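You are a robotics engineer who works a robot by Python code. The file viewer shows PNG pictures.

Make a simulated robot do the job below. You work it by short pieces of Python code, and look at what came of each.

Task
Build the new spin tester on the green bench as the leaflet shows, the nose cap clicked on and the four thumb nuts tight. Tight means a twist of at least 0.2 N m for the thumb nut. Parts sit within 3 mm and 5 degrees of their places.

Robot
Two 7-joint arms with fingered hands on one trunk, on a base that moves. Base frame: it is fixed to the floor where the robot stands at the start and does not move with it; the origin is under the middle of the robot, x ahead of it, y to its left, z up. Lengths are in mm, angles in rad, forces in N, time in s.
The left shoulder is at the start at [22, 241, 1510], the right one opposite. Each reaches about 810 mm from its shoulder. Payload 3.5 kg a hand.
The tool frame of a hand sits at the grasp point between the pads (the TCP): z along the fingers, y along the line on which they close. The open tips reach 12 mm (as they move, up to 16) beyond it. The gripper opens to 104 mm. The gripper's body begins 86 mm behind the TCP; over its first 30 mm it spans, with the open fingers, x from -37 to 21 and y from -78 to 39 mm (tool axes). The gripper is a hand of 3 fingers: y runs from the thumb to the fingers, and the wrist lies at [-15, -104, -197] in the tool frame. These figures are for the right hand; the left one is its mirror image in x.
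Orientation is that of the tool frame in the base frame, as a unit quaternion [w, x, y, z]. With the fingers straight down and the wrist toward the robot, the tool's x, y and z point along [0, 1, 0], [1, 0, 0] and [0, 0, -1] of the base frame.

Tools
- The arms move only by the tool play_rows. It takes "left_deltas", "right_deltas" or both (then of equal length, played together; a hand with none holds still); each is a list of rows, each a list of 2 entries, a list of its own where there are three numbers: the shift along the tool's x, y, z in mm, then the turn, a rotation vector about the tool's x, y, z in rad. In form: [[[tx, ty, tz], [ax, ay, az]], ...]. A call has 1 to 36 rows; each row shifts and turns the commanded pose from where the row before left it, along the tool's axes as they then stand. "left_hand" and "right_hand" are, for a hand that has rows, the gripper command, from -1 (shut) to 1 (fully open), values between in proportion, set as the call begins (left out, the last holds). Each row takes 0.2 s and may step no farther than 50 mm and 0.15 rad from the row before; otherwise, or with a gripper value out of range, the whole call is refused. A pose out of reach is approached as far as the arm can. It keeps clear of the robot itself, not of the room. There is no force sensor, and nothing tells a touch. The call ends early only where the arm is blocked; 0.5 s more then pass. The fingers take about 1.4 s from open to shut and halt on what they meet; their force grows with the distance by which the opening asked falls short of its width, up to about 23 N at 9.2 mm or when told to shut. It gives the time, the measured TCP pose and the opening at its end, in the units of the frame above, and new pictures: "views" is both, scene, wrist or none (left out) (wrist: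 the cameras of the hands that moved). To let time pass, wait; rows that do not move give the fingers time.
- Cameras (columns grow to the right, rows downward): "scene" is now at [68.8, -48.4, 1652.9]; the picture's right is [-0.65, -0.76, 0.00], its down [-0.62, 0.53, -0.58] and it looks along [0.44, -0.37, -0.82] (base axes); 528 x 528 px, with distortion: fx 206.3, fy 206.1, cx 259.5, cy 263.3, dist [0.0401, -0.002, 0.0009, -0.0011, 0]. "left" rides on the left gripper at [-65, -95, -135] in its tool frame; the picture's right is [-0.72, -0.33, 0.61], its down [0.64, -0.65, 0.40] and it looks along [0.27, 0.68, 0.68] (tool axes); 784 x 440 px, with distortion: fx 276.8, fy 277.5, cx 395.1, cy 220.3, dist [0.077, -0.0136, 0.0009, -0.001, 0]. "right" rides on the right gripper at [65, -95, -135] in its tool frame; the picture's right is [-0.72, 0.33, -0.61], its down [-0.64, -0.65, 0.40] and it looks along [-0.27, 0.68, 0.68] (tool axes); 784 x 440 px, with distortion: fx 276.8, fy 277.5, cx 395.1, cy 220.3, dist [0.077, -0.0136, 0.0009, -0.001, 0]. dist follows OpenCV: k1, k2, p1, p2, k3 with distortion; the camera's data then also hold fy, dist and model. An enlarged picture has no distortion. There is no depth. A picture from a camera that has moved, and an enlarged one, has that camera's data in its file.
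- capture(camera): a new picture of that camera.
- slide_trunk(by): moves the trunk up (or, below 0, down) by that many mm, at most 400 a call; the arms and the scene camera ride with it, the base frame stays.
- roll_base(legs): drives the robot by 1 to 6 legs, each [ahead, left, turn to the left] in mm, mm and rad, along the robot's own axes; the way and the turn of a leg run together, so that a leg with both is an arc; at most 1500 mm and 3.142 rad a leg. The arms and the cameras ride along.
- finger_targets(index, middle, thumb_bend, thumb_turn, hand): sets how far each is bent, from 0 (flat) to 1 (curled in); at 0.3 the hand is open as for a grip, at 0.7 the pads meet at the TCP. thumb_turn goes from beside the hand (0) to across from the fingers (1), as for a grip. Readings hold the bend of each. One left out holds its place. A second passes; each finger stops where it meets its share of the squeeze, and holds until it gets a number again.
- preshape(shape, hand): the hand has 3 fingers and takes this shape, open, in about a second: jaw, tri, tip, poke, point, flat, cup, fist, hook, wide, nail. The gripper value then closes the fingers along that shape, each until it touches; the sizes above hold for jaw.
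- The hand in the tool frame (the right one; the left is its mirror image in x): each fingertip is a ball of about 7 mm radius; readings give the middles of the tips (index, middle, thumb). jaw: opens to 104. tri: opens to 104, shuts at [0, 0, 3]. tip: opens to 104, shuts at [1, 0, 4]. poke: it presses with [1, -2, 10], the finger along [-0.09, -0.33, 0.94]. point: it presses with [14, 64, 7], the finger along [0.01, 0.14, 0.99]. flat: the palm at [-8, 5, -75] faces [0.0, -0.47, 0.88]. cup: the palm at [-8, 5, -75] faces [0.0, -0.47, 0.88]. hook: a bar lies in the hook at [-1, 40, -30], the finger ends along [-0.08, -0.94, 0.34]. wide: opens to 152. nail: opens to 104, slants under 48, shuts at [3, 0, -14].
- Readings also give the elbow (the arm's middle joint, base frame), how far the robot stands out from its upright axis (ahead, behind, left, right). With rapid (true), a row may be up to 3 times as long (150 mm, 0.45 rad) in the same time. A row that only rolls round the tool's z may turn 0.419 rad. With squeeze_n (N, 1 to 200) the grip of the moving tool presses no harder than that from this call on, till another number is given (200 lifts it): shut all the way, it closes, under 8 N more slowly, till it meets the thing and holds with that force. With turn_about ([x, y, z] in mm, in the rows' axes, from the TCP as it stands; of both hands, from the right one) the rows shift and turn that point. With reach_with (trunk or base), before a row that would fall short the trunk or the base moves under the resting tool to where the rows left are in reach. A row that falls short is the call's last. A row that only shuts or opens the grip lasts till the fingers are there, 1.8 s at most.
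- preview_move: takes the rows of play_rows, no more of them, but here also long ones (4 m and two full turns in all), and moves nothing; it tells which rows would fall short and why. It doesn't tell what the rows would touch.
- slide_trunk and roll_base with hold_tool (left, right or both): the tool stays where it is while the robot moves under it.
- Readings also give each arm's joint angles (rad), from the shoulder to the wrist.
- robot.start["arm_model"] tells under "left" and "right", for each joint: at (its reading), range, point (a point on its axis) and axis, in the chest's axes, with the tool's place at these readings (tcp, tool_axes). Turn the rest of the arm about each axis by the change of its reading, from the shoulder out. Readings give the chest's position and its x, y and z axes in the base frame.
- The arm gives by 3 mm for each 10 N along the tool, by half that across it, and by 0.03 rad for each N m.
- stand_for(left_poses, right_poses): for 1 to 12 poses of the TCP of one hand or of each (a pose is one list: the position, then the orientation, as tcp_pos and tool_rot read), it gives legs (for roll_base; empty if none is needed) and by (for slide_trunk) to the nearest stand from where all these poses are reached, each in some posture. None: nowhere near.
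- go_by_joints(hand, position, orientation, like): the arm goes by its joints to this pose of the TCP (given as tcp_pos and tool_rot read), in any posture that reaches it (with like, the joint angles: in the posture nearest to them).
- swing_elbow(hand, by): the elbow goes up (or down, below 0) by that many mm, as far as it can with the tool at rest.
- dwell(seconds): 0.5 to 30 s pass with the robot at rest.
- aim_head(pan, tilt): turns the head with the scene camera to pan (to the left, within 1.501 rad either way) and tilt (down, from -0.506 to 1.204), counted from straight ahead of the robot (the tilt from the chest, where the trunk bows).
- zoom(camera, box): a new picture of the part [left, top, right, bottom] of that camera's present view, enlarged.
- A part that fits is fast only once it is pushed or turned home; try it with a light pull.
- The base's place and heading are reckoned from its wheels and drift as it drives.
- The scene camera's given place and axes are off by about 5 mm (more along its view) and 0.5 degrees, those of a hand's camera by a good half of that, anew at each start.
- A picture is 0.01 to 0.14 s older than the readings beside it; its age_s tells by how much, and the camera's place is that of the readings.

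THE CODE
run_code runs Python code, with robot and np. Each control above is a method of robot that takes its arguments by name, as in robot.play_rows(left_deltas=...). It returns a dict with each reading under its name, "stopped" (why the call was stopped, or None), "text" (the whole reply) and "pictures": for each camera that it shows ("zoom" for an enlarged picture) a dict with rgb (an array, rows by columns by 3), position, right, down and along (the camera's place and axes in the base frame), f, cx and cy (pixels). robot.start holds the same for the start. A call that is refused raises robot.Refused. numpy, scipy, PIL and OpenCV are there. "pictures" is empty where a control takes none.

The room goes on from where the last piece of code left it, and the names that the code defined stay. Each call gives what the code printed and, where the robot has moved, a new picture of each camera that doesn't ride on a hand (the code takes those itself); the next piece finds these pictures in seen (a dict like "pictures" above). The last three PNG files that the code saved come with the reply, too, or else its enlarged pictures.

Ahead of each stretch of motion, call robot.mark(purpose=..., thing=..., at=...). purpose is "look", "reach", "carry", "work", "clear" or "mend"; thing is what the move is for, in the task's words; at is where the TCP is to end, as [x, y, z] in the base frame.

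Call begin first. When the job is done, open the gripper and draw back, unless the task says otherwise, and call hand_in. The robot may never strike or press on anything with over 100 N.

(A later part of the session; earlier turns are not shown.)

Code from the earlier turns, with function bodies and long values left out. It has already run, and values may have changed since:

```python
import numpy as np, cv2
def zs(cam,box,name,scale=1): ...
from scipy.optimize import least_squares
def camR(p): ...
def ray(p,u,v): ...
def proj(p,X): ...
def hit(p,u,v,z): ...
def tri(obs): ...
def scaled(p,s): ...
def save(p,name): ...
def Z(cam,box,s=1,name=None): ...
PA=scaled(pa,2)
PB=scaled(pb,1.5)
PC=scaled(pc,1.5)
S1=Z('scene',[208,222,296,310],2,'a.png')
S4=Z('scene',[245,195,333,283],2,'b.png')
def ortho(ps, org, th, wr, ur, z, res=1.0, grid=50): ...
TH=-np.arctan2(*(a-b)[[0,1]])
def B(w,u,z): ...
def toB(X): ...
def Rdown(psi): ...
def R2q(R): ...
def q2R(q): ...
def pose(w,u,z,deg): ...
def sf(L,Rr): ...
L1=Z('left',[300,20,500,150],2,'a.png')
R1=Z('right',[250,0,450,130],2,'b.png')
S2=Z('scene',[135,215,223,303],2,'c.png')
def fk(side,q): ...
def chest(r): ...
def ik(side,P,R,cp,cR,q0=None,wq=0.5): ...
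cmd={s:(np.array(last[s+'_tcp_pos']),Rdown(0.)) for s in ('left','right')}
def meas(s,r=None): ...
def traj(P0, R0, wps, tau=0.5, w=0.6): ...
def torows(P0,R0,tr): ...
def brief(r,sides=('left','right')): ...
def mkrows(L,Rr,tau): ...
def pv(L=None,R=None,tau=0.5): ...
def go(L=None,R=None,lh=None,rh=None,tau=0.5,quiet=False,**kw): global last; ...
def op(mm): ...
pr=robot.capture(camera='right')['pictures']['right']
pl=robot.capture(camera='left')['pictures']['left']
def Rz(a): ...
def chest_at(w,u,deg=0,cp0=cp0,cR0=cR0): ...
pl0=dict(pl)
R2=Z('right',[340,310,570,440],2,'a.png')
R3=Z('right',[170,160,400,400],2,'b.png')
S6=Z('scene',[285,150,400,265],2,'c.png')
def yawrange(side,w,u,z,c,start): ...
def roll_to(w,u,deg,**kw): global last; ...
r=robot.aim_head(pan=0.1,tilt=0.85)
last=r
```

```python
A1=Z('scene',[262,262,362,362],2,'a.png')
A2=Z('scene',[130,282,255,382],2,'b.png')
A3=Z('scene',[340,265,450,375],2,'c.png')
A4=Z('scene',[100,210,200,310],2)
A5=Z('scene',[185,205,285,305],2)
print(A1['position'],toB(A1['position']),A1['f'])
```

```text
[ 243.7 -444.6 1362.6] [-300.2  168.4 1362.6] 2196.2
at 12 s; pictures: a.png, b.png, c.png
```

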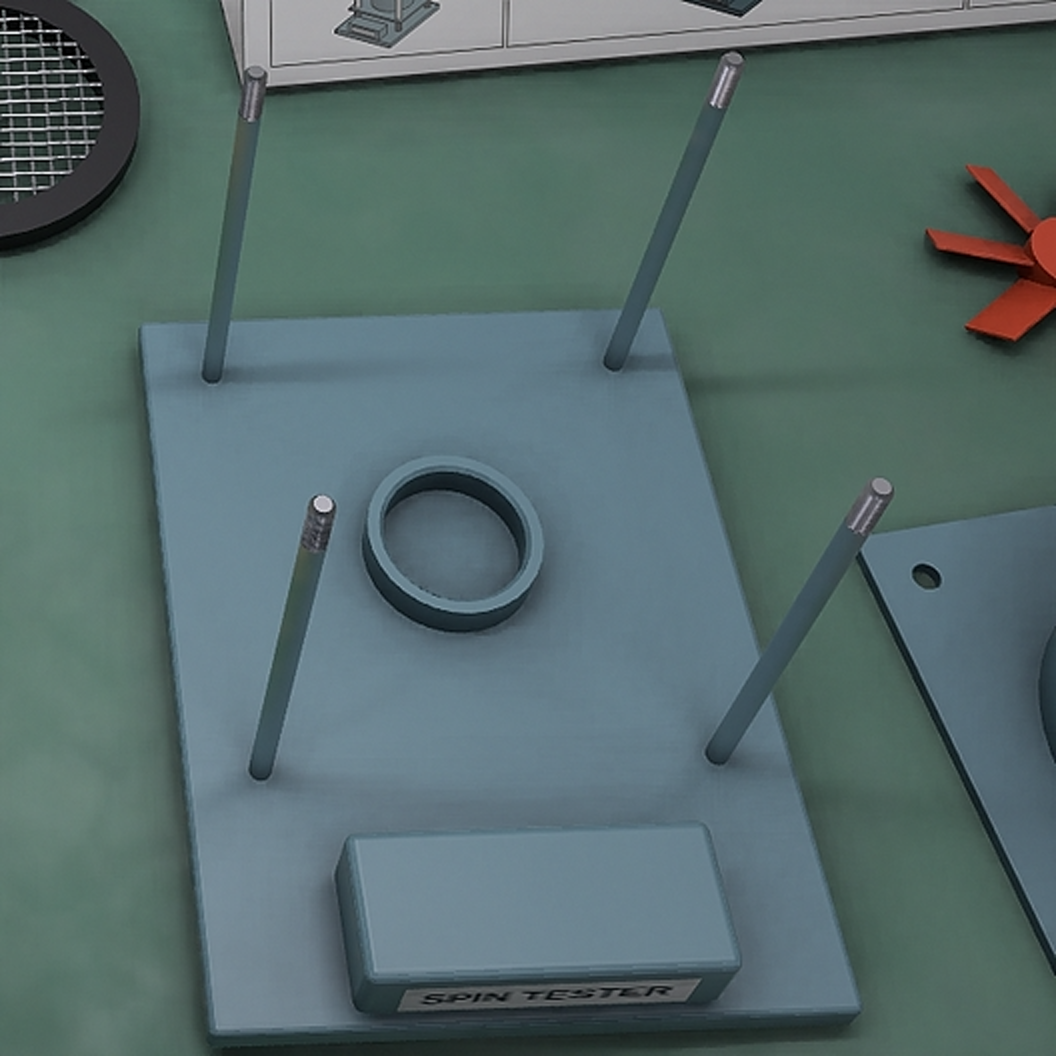

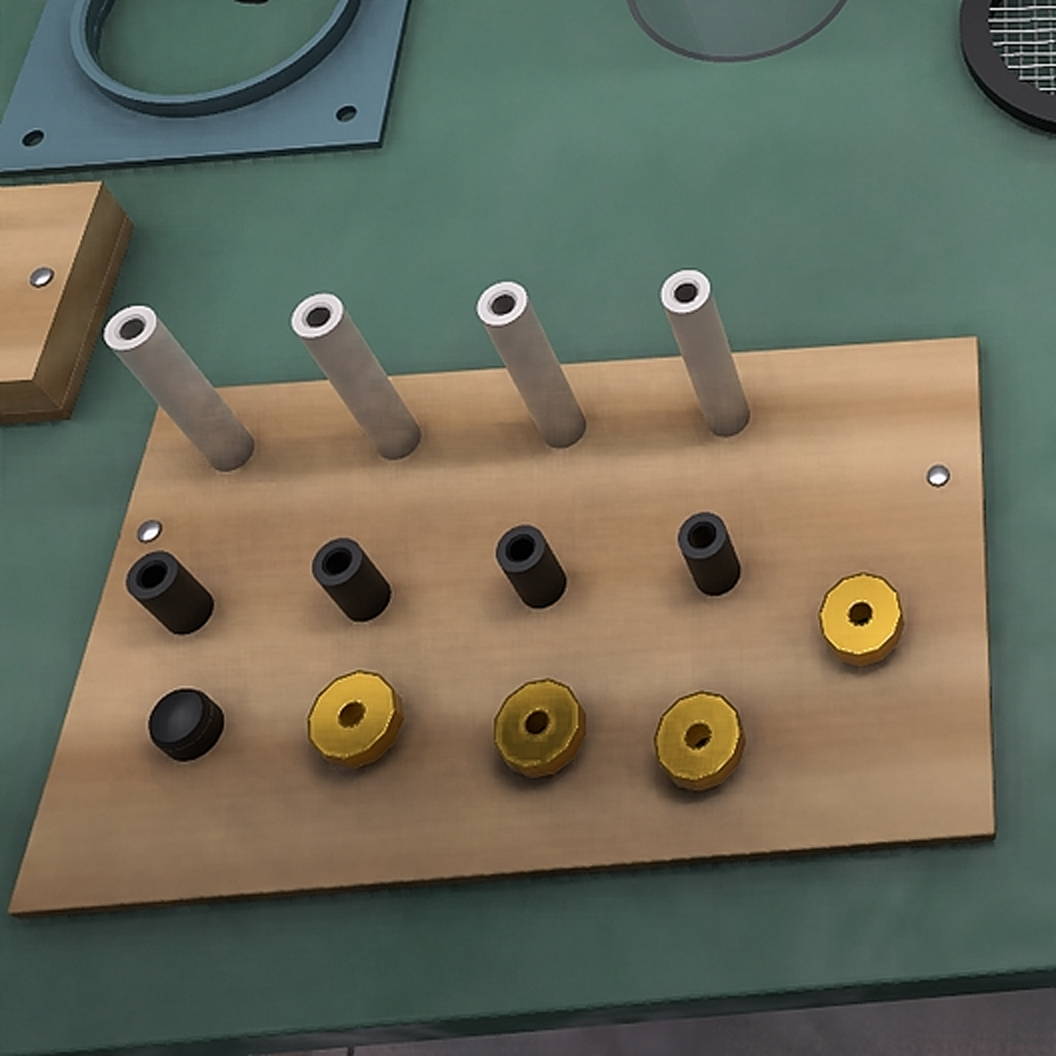

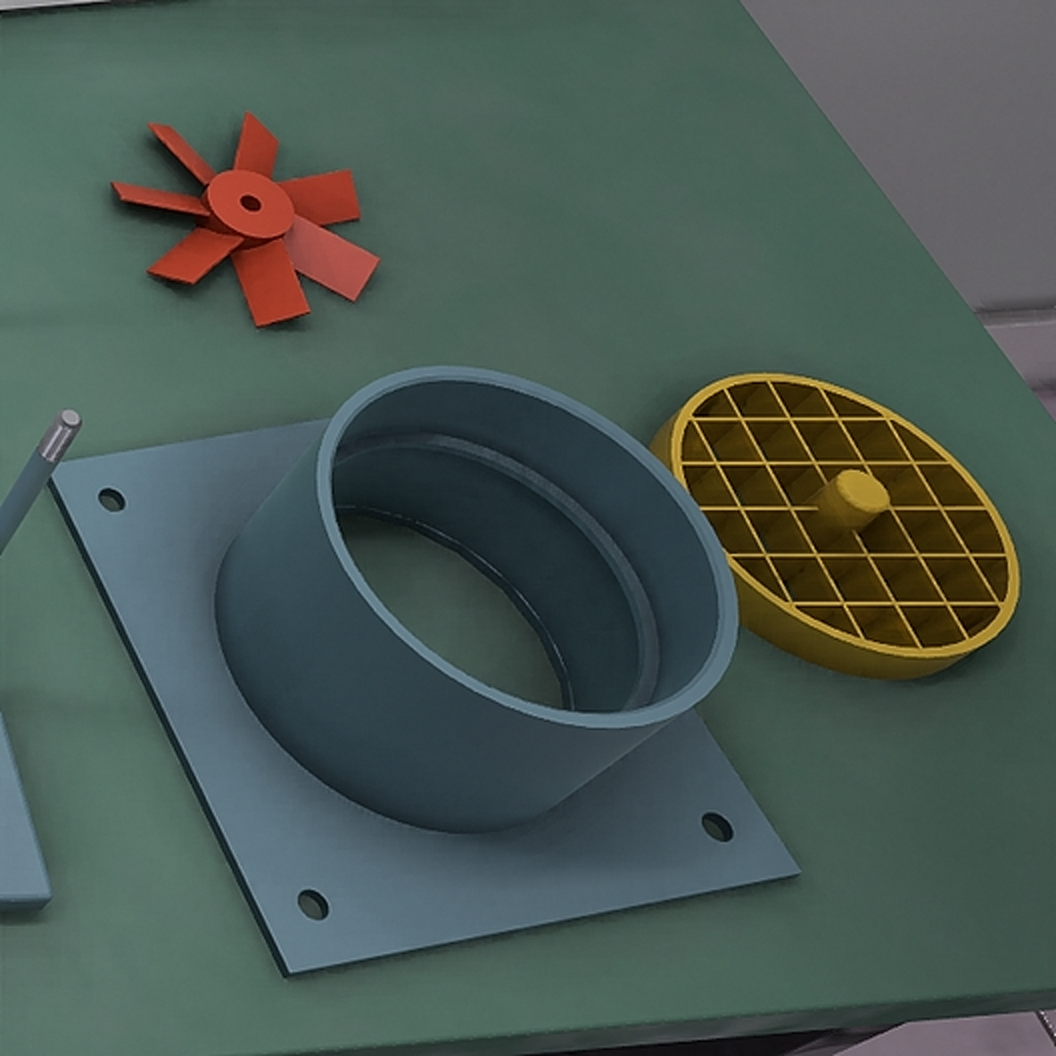

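```python
pr=robot.capture(camera='right')['pictures']['right']; pl=robot.capture(camera='left')['pictures']['left']
save(np.vstack([pr['rgb'],pl['rgb']]),'a.png')
def ZP(cam,X,half,s=1,name=None,p=None):
    # zoom around the 3D point X; half = half width in px of the camera's plain picture
    p=p or robot.capture(camera=cam)['pictures'][cam]
    u,v=proj(p,X)[0]; h,w=p['rgb'].shape[:2]; hv=half*h/w
    u=np.clip(u,half,w-half); v=np.clip(v,hv,h-hv)
    q=Z(cam,[u-half,v-hv,u+half,v+hv],s,name); q['cam']=cam; q['read']=last; return q
RA=ZP('right',B(0,0,850),170,2,'b.png',pr)
LA=ZP('left',B(200,520,800),170,2,'c.png',pl)
```

```text
at 12 s; pictures: a.png, b.png, c.png
```

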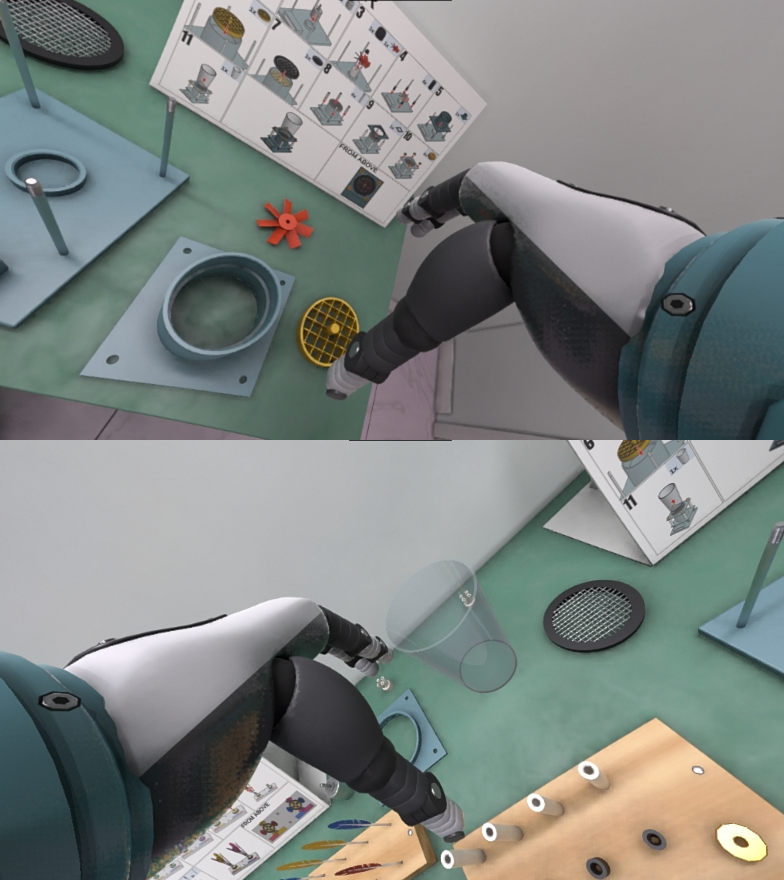

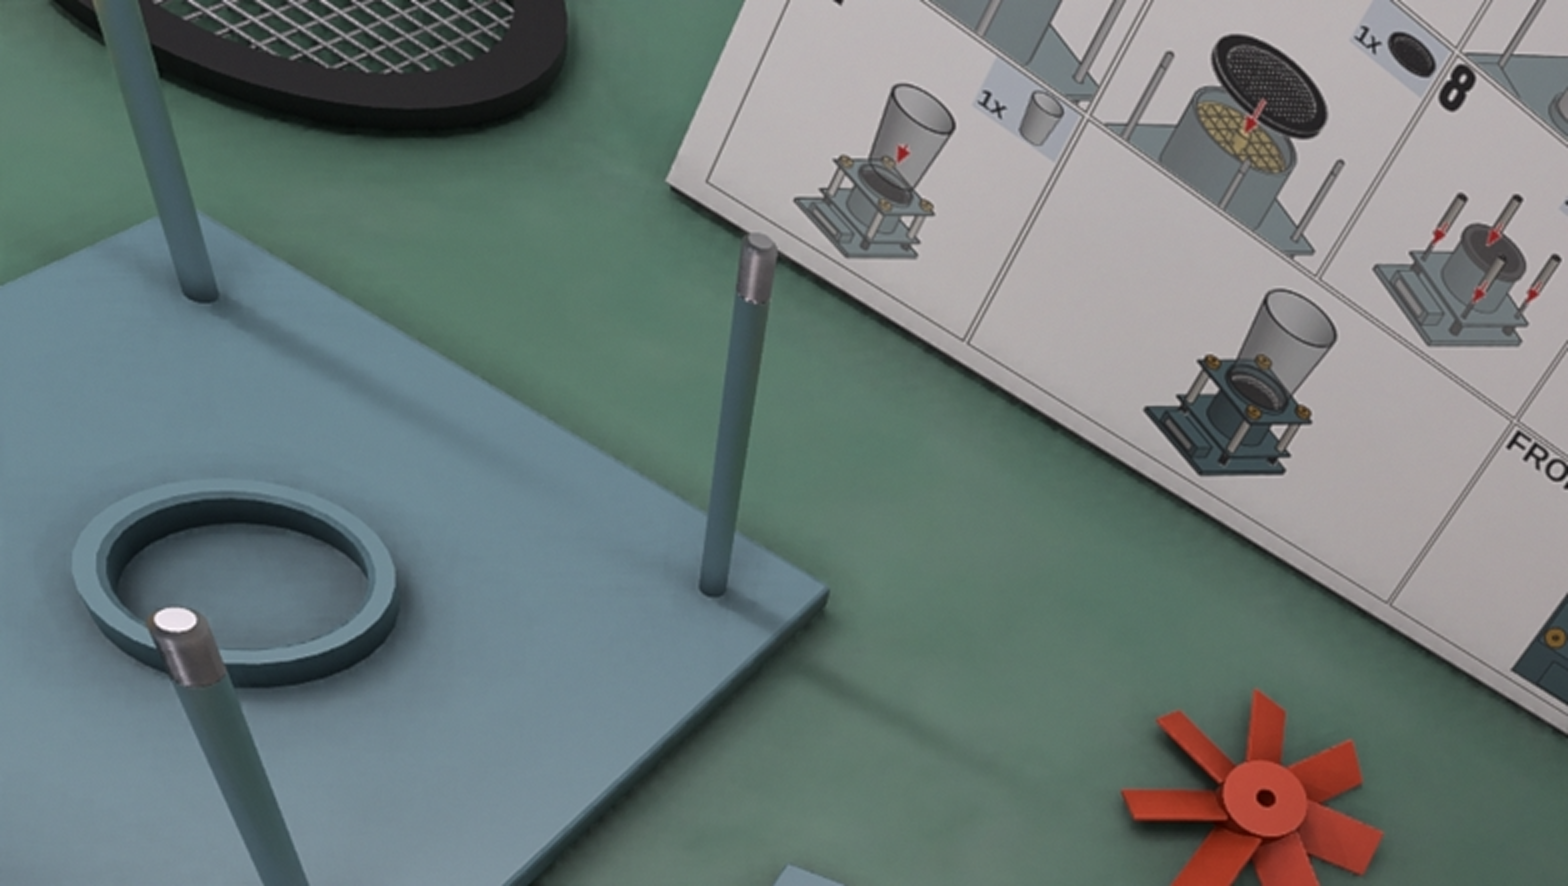

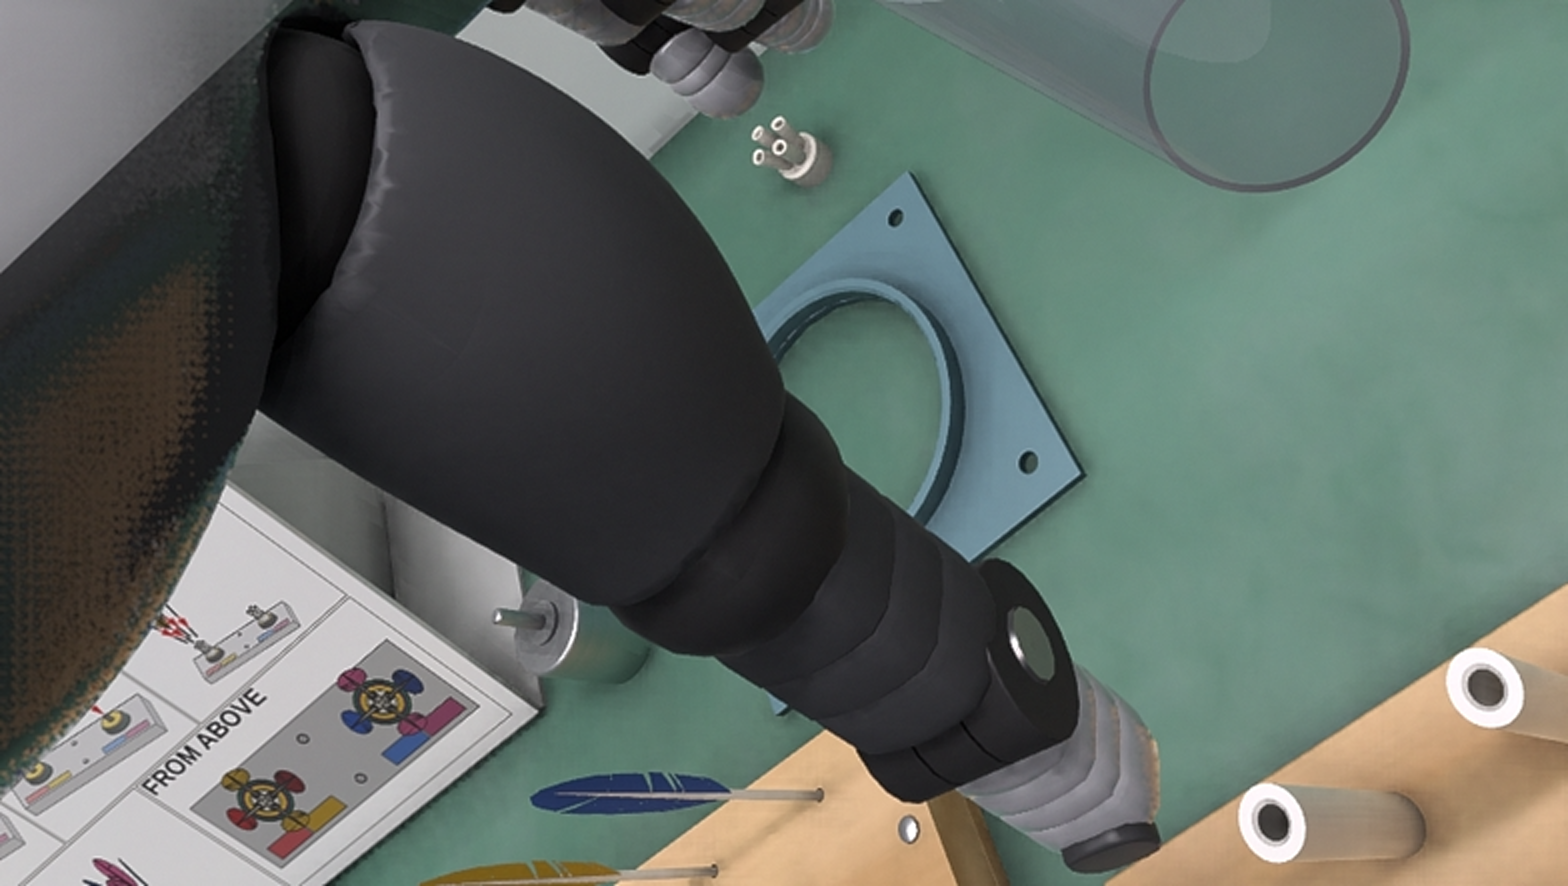

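```python
LB=Z('left',[430,250,784,440],2,'a.png')
RB=Z('right',[70,200,400,410],2,'b.png')
save(A4,'c.png')
```

```text
at 12 s; pictures: a.png, b.png, c.png
```

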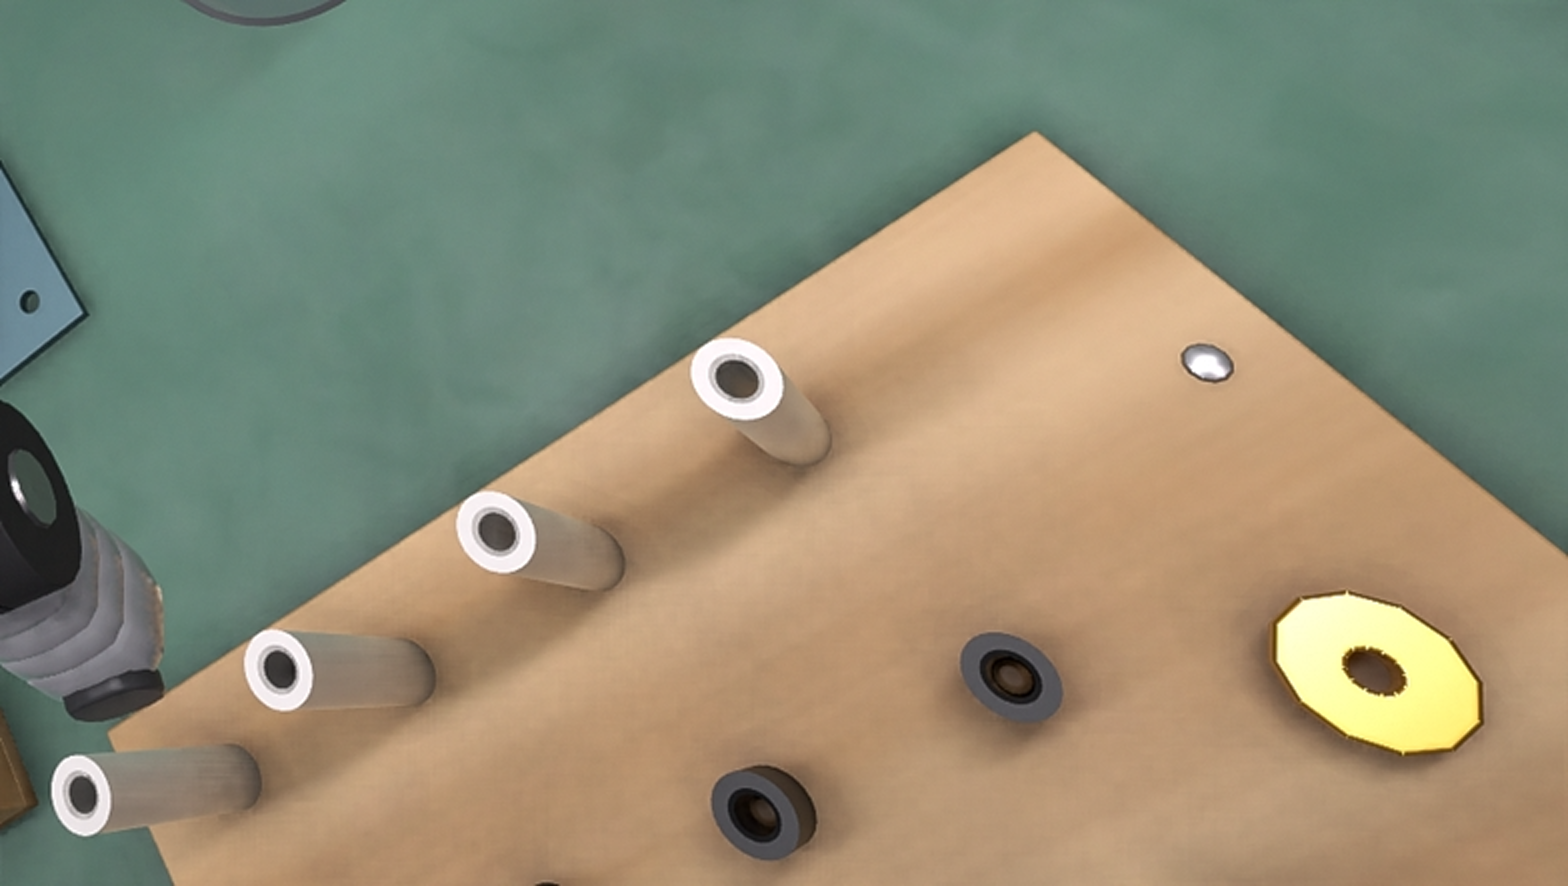

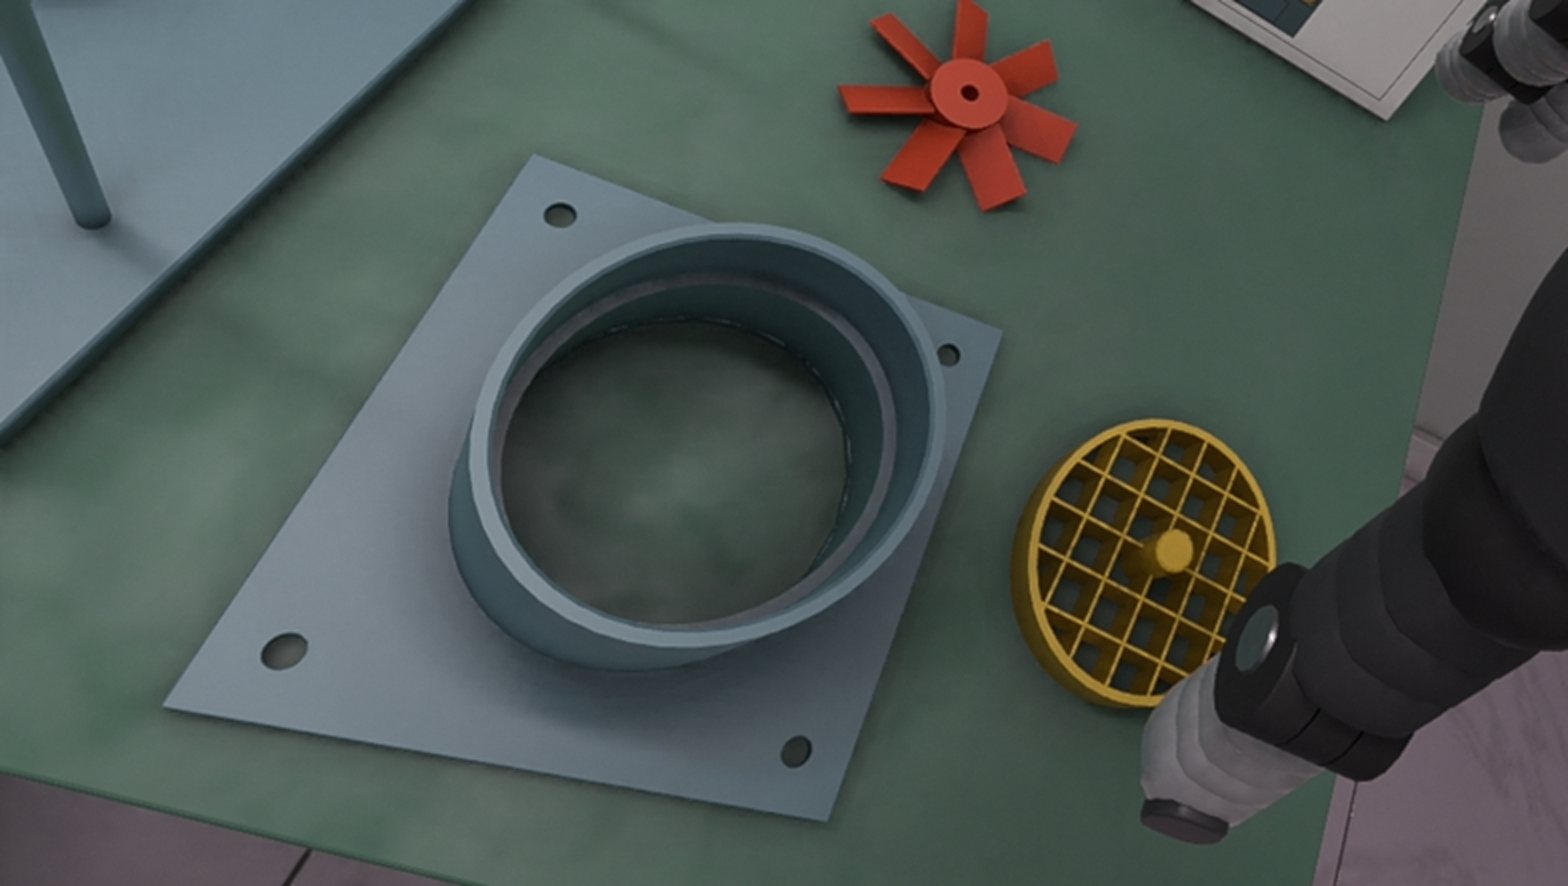

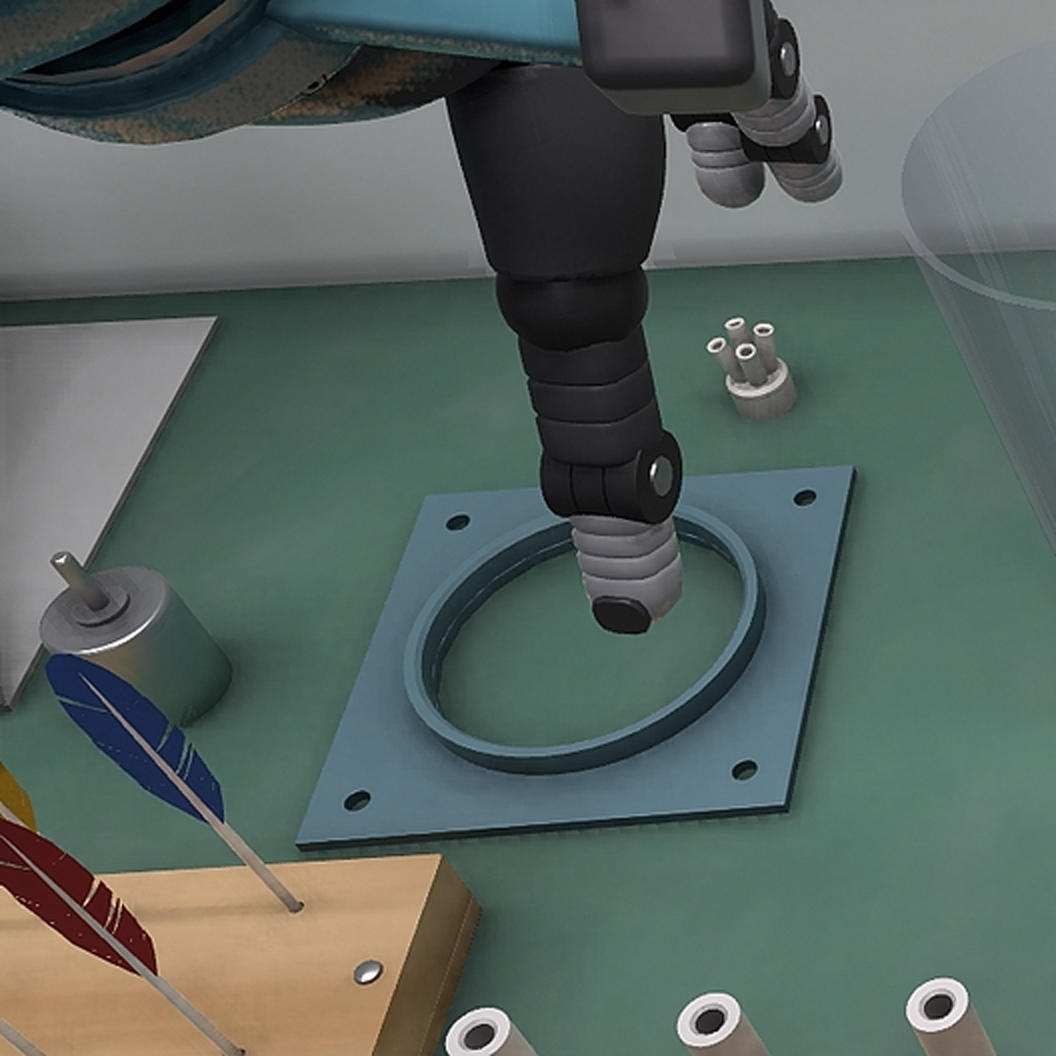

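```python
from scipy.sparse import lil_matrix
OBS=[]
def add(p,cam,stand,**pts):
    p['cam']=cam; p['stand']=stand
    for k,(u,v) in pts.items(): OBS.append((p,k,float(u),float(v)))
add(S1,'scene',0,bNL=(226,928),bFL=(94,594),bFR=(717,368),sL=(154,682),w1=(148,495),w2=(286,446),w3=(421,398),w4=(552,351),b1=(215,681),b2=(350,630),b3=(482,580),b4=(609,533),n1=(409,726),n2=(548,688),n3=(667,659),pNR=(96,359),pFR=(13,177))
add(PA,'right',0,bNL=(406,304),bFL=(690,190),sL=(627,233),sR=(960,670),w1=(784,148),w2=(861,252),w3=(937,355),b1=(640,255),b2=(719,358),b3=(797,461),b4=(873,562),n1=(649,426),n2=(720,541),n3=(780,642),n4=(893,685),pFR=(958,140),pNR=(861,191))
add(PC,'left',0,bNL=(353,507),bFL=(236,299),sL=(285,342),w1=(241,151),w2=(367,55),b1=(326,304),b2=(455,218),b3=(601,124),b4=(768,17),n1=(527,288),n2=(694,201),n3=(866,117),pFR=(178,73))
add(S4,'scene',0,rNL=(648,531),rNR=(920,443),rFL=(508,324),rFR=(766,249),fan=(950,341),dFL=(922,547),ring=(658,593))
add(PB,'right',0,rNL=(582,195),rNR=(793,492),fan=(714,457),dFL=(557,516))
add(S2,'scene',0,shaft=(429,408),pFR=(875,249),pFL=(619,336),pNR=(959,432),w1=(1012,568),sL=(1018,757),fsR=(820,606))
add(R1,'right',0,shaft=(814,339),pFL=(968,652),pNL=(760,709),fsR=(707,807))
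add(L1,'left',0,pFR=(1282,24),w1=(1411,180),sL=(1499,568),fsR=(1183,450))
add(R2,'right',0,rFL=(1094,256),rFR=(1400,689),rNL=(907,766),sR=(156,160),ring=(706,695),bFR=(309,60))
add(R3,'right',0,bNL=(377,269),bFL=(766,95),bFR=(1143,579),sL=(682,156),w1=(839,72),w2=(929,188),w3=(1017,302),w4=(1104,415),b1=(674,192),b2=(767,309),b3=(857,424),b4=(945,536),n1=(674,397),n2=(755,528),n3=(823,646),n4=(964,678),pNR=(986,75))
add(S6,'scene',0,rFL=(208,163),rFR=(471,101),rNL=(376,341),rNR=(656,263),fan=(611,283),dFL=(598,461),dNL=(801,620),ring=(342,490))
add(A1,'scene',1,rFL=(256,73),rFR=(733,59),rNL=(322,504),rNR=(881,487),ring=(455,535),dFL=(927,576))
add(A2,'scene',1,w1=(130,328),w2=(317,316),w3=(502,304),w4=(686,291),b1=(152,573),b2=(337,560),b3=(521,548),b4=(702,535),n1=(351,713),n2=(537,722),n3=(698,736),n4=(860,613),sL=(149,531),sR=(938,475),bNL=(10,911),bFR=(977,337),pNL=(33,138),pNR=(346,113),fsR=(41,276))
add(A3,'scene',1,fan=(250,203),dFL=(111,499),dNL=(313,904),dNR=(717,827),rNR=(70,417),knob=(863,491))
add(A4,'scene',1,shaft=(61,558),pFL=(458,522),pFR=(805,497),pNL=(357,800),pNR=(745,770),fsR=(368,972),w2=(709,1019),w3=(937,1006))
add(RA,'right',1,rFR=(760,242),rNR=(175,620),ring=(234,571),fan=(1265,797))
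add(RB,'right',1,fan=(970,92),dFL=(560,214),dFR=(948,355),dNL=(284,650),dNR=(796,751),knob=(1174,551))
add(LA,'left',1,shaft=(498,616),pFR=(895,217),pNR=(1028,462),fsR=(909,829),w2=(1272,822),w3=(1485,687))
add(LB,'left',1,w1=(82,795),w2=(279,670),w3=(496,532),w4=(737,378),b3=(756,812),b4=(1011,677),n4=(1374,671),sR=(1207,362),bFR=(1035,131),pNR=(30,301))
SAMEZ=[['w1','w2','w3','w4'],['b1','b2','b3','b4'],['n1','n2','n3','n4'],['rFL','rFR','rNL','rNR'],['pFL','pFR','pNL','pNR','dFL','dFR','dNL','dNR'],['bNL','bFL','bFR'],['sL','sR']]
CAM={c:np.zeros(6) for c in ('scene','left','right')}; SHOT={}; STAND={0:np.zeros(3),1:np.zeros(3)}; LM={}
def key(p): return (p['cam'],)+tuple(np.round(p['position'],1))
def rv(v): return cv2.Rodrigues(np.array(v,float))[0]
def corr(p,cam=None,shot=None,stand=None):
    cam=CAM[p['cam']] if cam is None else cam
    shot=SHOT.get(key(p),np.zeros(6)) if shot is None else shot
    stand=STAND[p.get('stand',1)] if stand is None else stand
    R=camR(p).T; U,_,Vt=np.linalg.svd(R); R=U@Vt
    d=cam+shot
    t=np.array(p['position'])+R@d[:3]; R=R@rv(d[3:]/1000)
    Rs=rv([0,0,stand[2]/1000]); t=Rs@t+np.r_[stand[:2],0]; R=Rs@R
    q=dict(p); q.update(position=t,right=R[:,0],down=R[:,1],along=R[:,2]); return q
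EXTRA=[]
def bundle(verbose=True):
    names=sorted({o[1] for o in OBS}); shots=sorted({key(o[0]) for o in OBS}); cams=['scene','left','right']
    for n in names:
        if n not in LM:
            ob=[(corr(p),u,v) for p,k,u,v in OBS if k==n]
            LM[n]=tri(ob)[0] if len({key(o[0]) for o in OBS if o[1]==n})>1 else hit(*ob[0],776)
    x0=np.concatenate([CAM[c] for c in cams]+[STAND[0]]+[SHOT.get(s,np.zeros(6)) for s in shots]+[LM[n] for n in names])
    o1=21; o2=o1+6*len(shots); ni={n:i for i,n in enumerate(names)}
    pics={}
    for p,k,u,v in OBS: pics.setdefault(id(p),[p,[],[]]); pics[id(p)][1].append(ni[k]); pics[id(p)][2].append((u,v))
    def f(x,det=False):
        L=x[o2:].reshape(-1,3); res=[]; D=[]
        for p,idx,uv in pics.values():
            ci=cams.index(p['cam']); si=shots.index(key(p))
            q=corr(p,x[6*ci:6*ci+6],x[o1+6*si:o1+6*si+6],x[18:21] if p['stand']==0 else np.zeros(3))
            e=proj(q,L[idx])-np.array(uv); res.append((e/1.2).ravel())
            if det: D+=[(names[i],p['cam'],p['stand'],ee) for i,ee in zip(idx,e)]
        if det: return D
        res+=[x[0:6]/[4,4,7,6,6,6],x[6:12]/[2.5,2.5,3.5,4,4,4],x[12:18]/[2.5,2.5,3.5,4,4,4],x[18:21]/[15,15,15]]
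        res.append((x[o1:o2].reshape(-1,6)/[.8,.8,.8,2,2,2]).ravel())
        for g in SAMEZ:
            z=L[[ni[n] for n in g if n in ni],2]; res.append((z-z.mean())/0.15)
        for ex in EXTRA: res.append(ex({n:L[i] for n,i in ni.items()},{c:x[6*i:6*i+6] for i,c in enumerate(cams)}))
        return np.concatenate(res)
    s=least_squares(f,x0,loss='soft_l1',f_scale=2.0,max_nfev=25); x=s.x
    for i,c in enumerate(cams): CAM[c]=x[6*i:6*i+6]
    STAND[0]=x[18:21]
    for i,k in enumerate(shots): SHOT[k]=x[o1+6*i:o1+6*i+6]
    for n,i in ni.items(): LM[n]=x[o2+3*i:o2+3*i+3]
    D=f(x,True); print('rms px',np.sqrt(np.mean([d[3]**2 for d in D])),'bad',[d for d in D if np.abs(d[3]).max()>3.5])
    sd=np.sqrt(np.diag(np.linalg.pinv(s.jac.T@s.jac)))
    for i,c in enumerate(cams): print(c,CAM[c],'+-',sd[6*i:6*i+6])
    if verbose:
        print('stand',STAND[0])
        for k in shots: print(k[0],SHOT[k])
        for n in names: print(n,toB(LM[n]))
bundle()
```

```text
rms px 0.960197192212888 bad [('knob', 'right', 1, array([-12.1,  -0.7]))]
scene [ 1.1  0.1  7.8  0.5 -1.  -0.2] +- [1.7 1.7 2.7 1.7 2.1 2.3]
left [ 1.4 -1.2 -4.9  2.4  0.5 -4.1] +- [1.7 1.6 2.5 2.2 2.1 2.3]
right [ 1.3 -0.4 -7.1 -0.8  0.9 -0.2] +- [1.8 1.5 2.5 2.  1.9 2.1]
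stand [ 1.   3.5 -0.8]
left [-0.2 -0.2 -0.2  0.7  0.  -0.8]
left [-0.2  0.  -0.2  2.  -0.  -0.7]
left [ 1.   0.  -0.6 -0.7  0.4 -1.7]
right [-0.5  0.2 -0.3  0.5 -0.7 -0.5]
right [-1.  -0.3 -1.  -0.7  0.2 -0.8]
right [ 1.8  0.4 -0.  -0.4  1.  -0.2]
right [ 0.5 -0.3 -0.3 -0.   0.2  1.3]
scene [-0.2 -0.2  0.7  0.1 -0.4  0.4]
scene [-0.4 -0.2  0.4  0.1  0.3  0.6]
scene [ 0.3 -0.4  0.6 -0.  -0.5 -0.5]
scene [ 0.7  0.9  0.1  0.2 -0.1 -0.6]
b1 [-58.8 439.2 819.3]
b2 [-58.7 383.2 819.3]
b3 [-58.9 327.  819.3]
b4 [-59.1 271.4 819.3]
bFL [ 22.4 468.8 787.2]
bFR [ 21.5 184.1 787.1]
bNL [-143.3  468.8  787.1]
dFL [ -26.2 -122.4  788.3]
dFR [ -15.  -241.2  788.2]
dNL [-145.4 -133.7  788.3]
dNR [-134.1 -252.9  788.3]
fan [  72.2 -203.7  797.7]
fsR [ 55.6 510.9 812.8]
knob [ -55.9 -323.5  823.1]
n1 [-99.9 375.9 803.7]
n2 [-106.6  319.9  803.7]
n3 [-114.1  271.4  803.7]
n4 [-81.  223.5 803.7]
pFL [254.9 552.5 788.2]
pFR [258.1 433.2 788.2]
pNL [135.1 549.4 788.3]
pNR [138.4 430.1 788.2]
rFL [ 48.5  70.2 937.2]
rFR [ 43.6 -49.5 937.2]
rNL [-71.4  75.5 937.1]
rNR [-75.8 -44.6 937.2]
ring [-14.5  13.2 808.8]
sL [-31.2 459.2 790.3]
sR [-30.9 199.4 790.4]
shaft [189.5 628.9 848.9]
w1 [ -4.3 439.2 873.6]
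w2 [ -4.1 383.5 873.6]
w3 [ -4.1 327.6 873.6]
w4 [ -3.9 271.4 873.6]
at 12 s; pictures: none, as the robot has not moved
```

```python
def circ(c,r,n=(0,0,1),a0=0,a1=360,N=60):
    n=np.array(n,float); n/=np.linalg.norm(n); e1=np.cross([0,1,0] if abs(n[1])<.9 else [1,0,0],n); e1/=np.linalg.norm(e1); e2=np.cross(n,e1)
    a=np.radians(np.linspace(a0,a1,N)); return np.array(c)+r*(np.outer(np.cos(a),e1)+np.outer(np.sin(a),e2))
def draw(img,p,X,col=(255,0,255),th=1):
    uv=proj(p,X); cv2.polylines(img,[np.round(np.clip(uv,-1e4,1e4)*16).astype(np.int32)],False,col,th,cv2.LINE_AA,4)
def ball(img,p,c,r,col): draw(img,p,circ(c,r,np.array(c)-p['position']),col)
def tipsW(s,r=None):
    r=r or last; P,R=meas(s,r); return P+np.array(r[s+'_fingertips'])@R.T
out=[]
for s,box in (('right',[290,180,490,420]),('left',[300,180,500,420])):
    p=Z(s,box,2); p['cam']=s; im=p['rgb'].copy()
    for t in tipsW(s):
        ball(im,p,t,7,(255,0,0)); ball(im,corr(p,shot=np.zeros(6)),t,7,(0,255,0))
    out.append(im[:,450:1100])
save(np.hstack(out),'a.png')
print(tri([(corr(A3),863,491),(corr(RB),1174,551)]))
```

```text
(array([ 343. , -994.7,  812.5]), array([0., 0.]))
at 12 s; pictures: a.png
```

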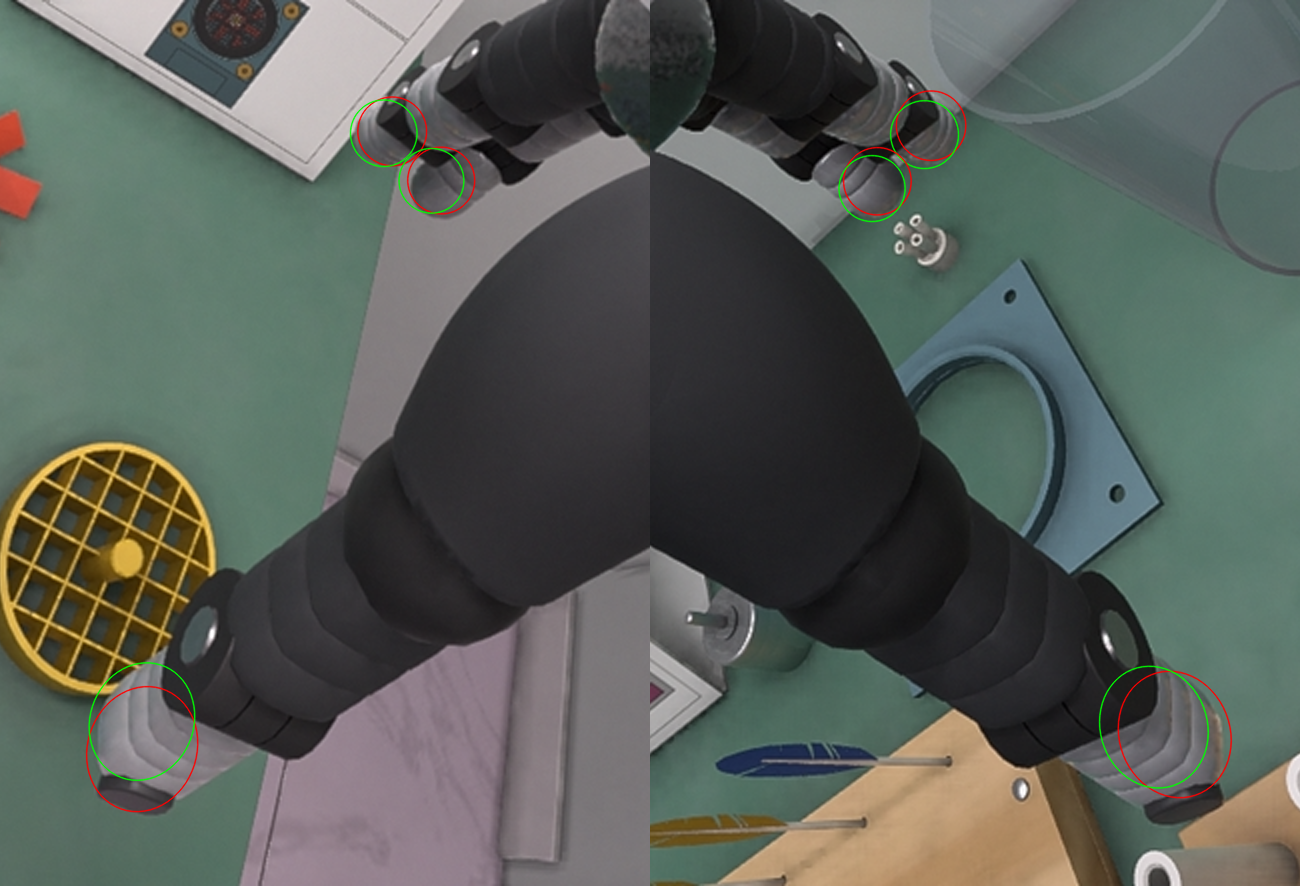

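```python
import time
def bundle(verbose=True,hp=(2.0,2.0,2.5)):
    t0=time.time()
    names=sorted({o[1] for o in OBS}); shots=sorted({key(o[0]) for o in OBS}); cams=['scene','left','right']
    for n in names:
        if n not in LM:
            ob=[(corr(p),u,v) for p,k,u,v in OBS if k==n]
            LM[n]=tri(ob)[0] if len({key(o[0]) for o in OBS if o[1]==n})>1 else hit(*ob[0],776)
    x=np.concatenate([CAM[c] for c in cams]+[STAND[0]]+[SHOT.get(s,np.zeros(6)) for s in shots]+[LM[n] for n in names])
    o1=21; o2=o1+6*len(shots); ni={n:i for i,n in enumerate(names)}
    pics={}
    for p,k,u,v in OBS: pics.setdefault(id(p),[p,[],[],cams.index(p['cam']),shots.index(key(p))]); pics[id(p)][1].append(ni[k]); pics[id(p)][2].append((u,v))
    def f(x,det=False):
        L=x[o2:].reshape(-1,3); res=[]; D=[]
        for p,idx,uv,ci,si in pics.values():
            q=corr(p,x[6*ci:6*ci+6],x[o1+6*si:o1+6*si+6],x[18:21] if p['stand']==0 else np.zeros(3))
            e=proj(q,L[idx])-np.array(uv); res.append((e/p.get('sig',1.2)).ravel())
            if det: D+=[(names[i],p['cam'],p['stand'],ee) for i,ee in zip(idx,e)]
        if det: return D
        res+=[x[0:6]/[4,4,7,6,6,6],x[6:12]/[*hp,4,4,4],x[12:18]/[*hp,4,4,4],x[18:21]/[15,15,15]]
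        res.append((x[o1:o2].reshape(-1,6)/[.8,.8,.8,2,2,2]).ravel())
        for g in SAMEZ:
            z=L[[ni[n] for n in g if n in ni],2]; res.append((z-z.mean())/0.15)
        for ex in EXTRA: res.append(ex({n:L[i] for n,i in ni.items()},{c:x[6*i:6*i+6] for i,c in enumerate(cams)}))
        return np.concatenate(res)
    for it in range(6):
        r0=f(x); J=np.stack([(f(x+0.01*e)-r0)/0.01 for e in np.eye(len(x))],1)
        w=1/np.sqrt(np.maximum(1,np.abs(r0)/3)) if it>0 else np.ones(len(r0))
        dx=np.linalg.lstsq(J*w[:,None],-r0*w,rcond=None)[0]; x=x+dx
        if np.abs(dx).max()<0.02: break
    for i,c in enumerate(cams): CAM[c]=x[6*i:6*i+6]
    STAND[0]=x[18:21]
    for i,k in enumerate(shots): SHOT[k]=x[o1+6*i:o1+6*i+6]
    for n,i in ni.items(): LM[n]=x[o2+3*i:o2+3*i+3]
    D=f(x,True); print('it',it,'cost',np.sum(f(x)**2),'rms px',np.sqrt(np.mean([d[3]**2 for d in D])),'bad',[d for d in D if np.abs(d[3]).max()>3.5],time.time()-t0)
    sd=np.sqrt(np.diag(np.linalg.pinv(J.T@J)))
    for i,c in enumerate(cams): print(c,CAM[c],'+-',sd[6*i:6*i+6])
    if verbose:
        print('stand',STAND[0])
        for k in shots: print(k[0],SHOT[k])
        print({n:np.round(toB(LM[n]),1).tolist() for n in names})
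    print('rod square',[round(np.linalg.norm(LM[a]-LM[b]),1) for a,b in (('rFL','rFR'),('rFR','rNR'),('rNR','rNL'),('rNL','rFL'))])
bundle()
```

```text
it 2 cost 92.37414538889753 rms px 0.5669788512318904 bad [] 2.236795663833618
scene [-1.  -0.  13.4 -0.9 -2.6  0.9] +- [1.4 1.4 1.9 1.6 2.  2.2]
left [ 1.  -0.5  0.4  2.8  0.8 -3.9] +- [1.3 1.3 1.6 2.  2.  2.1]
right [-0.9 -1.9 -3.3 -0.6 -0.7  1.3] +- [1.4 1.3 1.6 1.9 1.8 2. ]
stand [ 3.3  3.7 -0.9]
left [-0.  -0.3 -0.1  0.3  0.3 -0.7]
left [-0.2 -0.1 -0.1  1.1  0.3 -0.6]
left [ 0.4  0.3  0.2 -0.6 -0.4  0.3]
right [-0.3  0.2 -0.2  0.4 -1.3 -0.8]
right [-0.7 -0.2 -0.4 -0.7 -0.4 -0.4]
right [ 0.3 -0.3  0.2 -0.1  1.5  0.3]
right [ 0.6  0.   0.1  0.3 -0.   1.3]
scene [-0.1 -0.  -0.4 -0.1 -0.1  0.1]
scene [-0.2 -0.1  0.1 -0.2 -0.2  0.4]
scene [ 0.3 -0.5  0.  -0.5 -0.3 -0.4]
scene [-0.1  0.6  0.4  0.7  0.3  0.1]
{'b1': [-54.7, 442.6, 815.9], 'b2': [-54.7, 386.6, 815.9], 'b3': [-54.9, 330.5, 815.9], 'b4': [-55.2, 275.0, 815.9], 'bFL': [25.4, 472.0, 784.6], 'bFR': [24.7, 188.1, 784.6], 'bNL': [-139.4, 472.0, 784.5], 'dFL': [-22.1, -118.8, 783.2], 'dFR': [-11.1, -238.1, 783.2], 'dNL': [-141.5, -130.1, 783.2], 'dNR': [-130.2, -249.4, 783.2], 'fan': [77.1, -200.8, 791.4], 'fsR': [60.0, 514.5, 809.0], 'knob': [-46.8, -330.2, 805.2], 'n1': [-95.8, 379.4, 800.2], 'n2': [-102.6, 323.4, 800.2], 'n3': [-110.1, 275.0, 800.2], 'n4': [-77.2, 227.1, 800.3], 'pFL': [260.5, 556.7, 783.2], 'pFR': [263.4, 436.7, 783.2], 'pNL': [140.7, 553.9, 783.2], 'pNR': [143.4, 433.9, 783.2], 'rFL': [52.8, 73.4, 932.4], 'rFR': [47.9, -46.2, 932.4], 'rNL': [-67.0, 78.6, 932.4], 'rNR': [-71.7, -41.2, 932.4], 'ring': [-10.4, 16.8, 804.2], 'sL': [-27.0, 462.7, 786.8], 'sR': [-27.1, 203.1, 786.8], 'shaft': [194.1, 632.5, 845.1], 'w1': [-0.1, 442.7, 870.0], 'w2':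 [-0.0, 386.8, 870.0], 'w3': [-0.1, 330.9, 870.0], 'w4': [-0.1, 274.8, 870.0]}
rod square [np.float64(119.7), np.float64(119.7), np.float64(119.9), np.float64(120.0)]
at 12 s; pictures: none, as the robot has not moved
```

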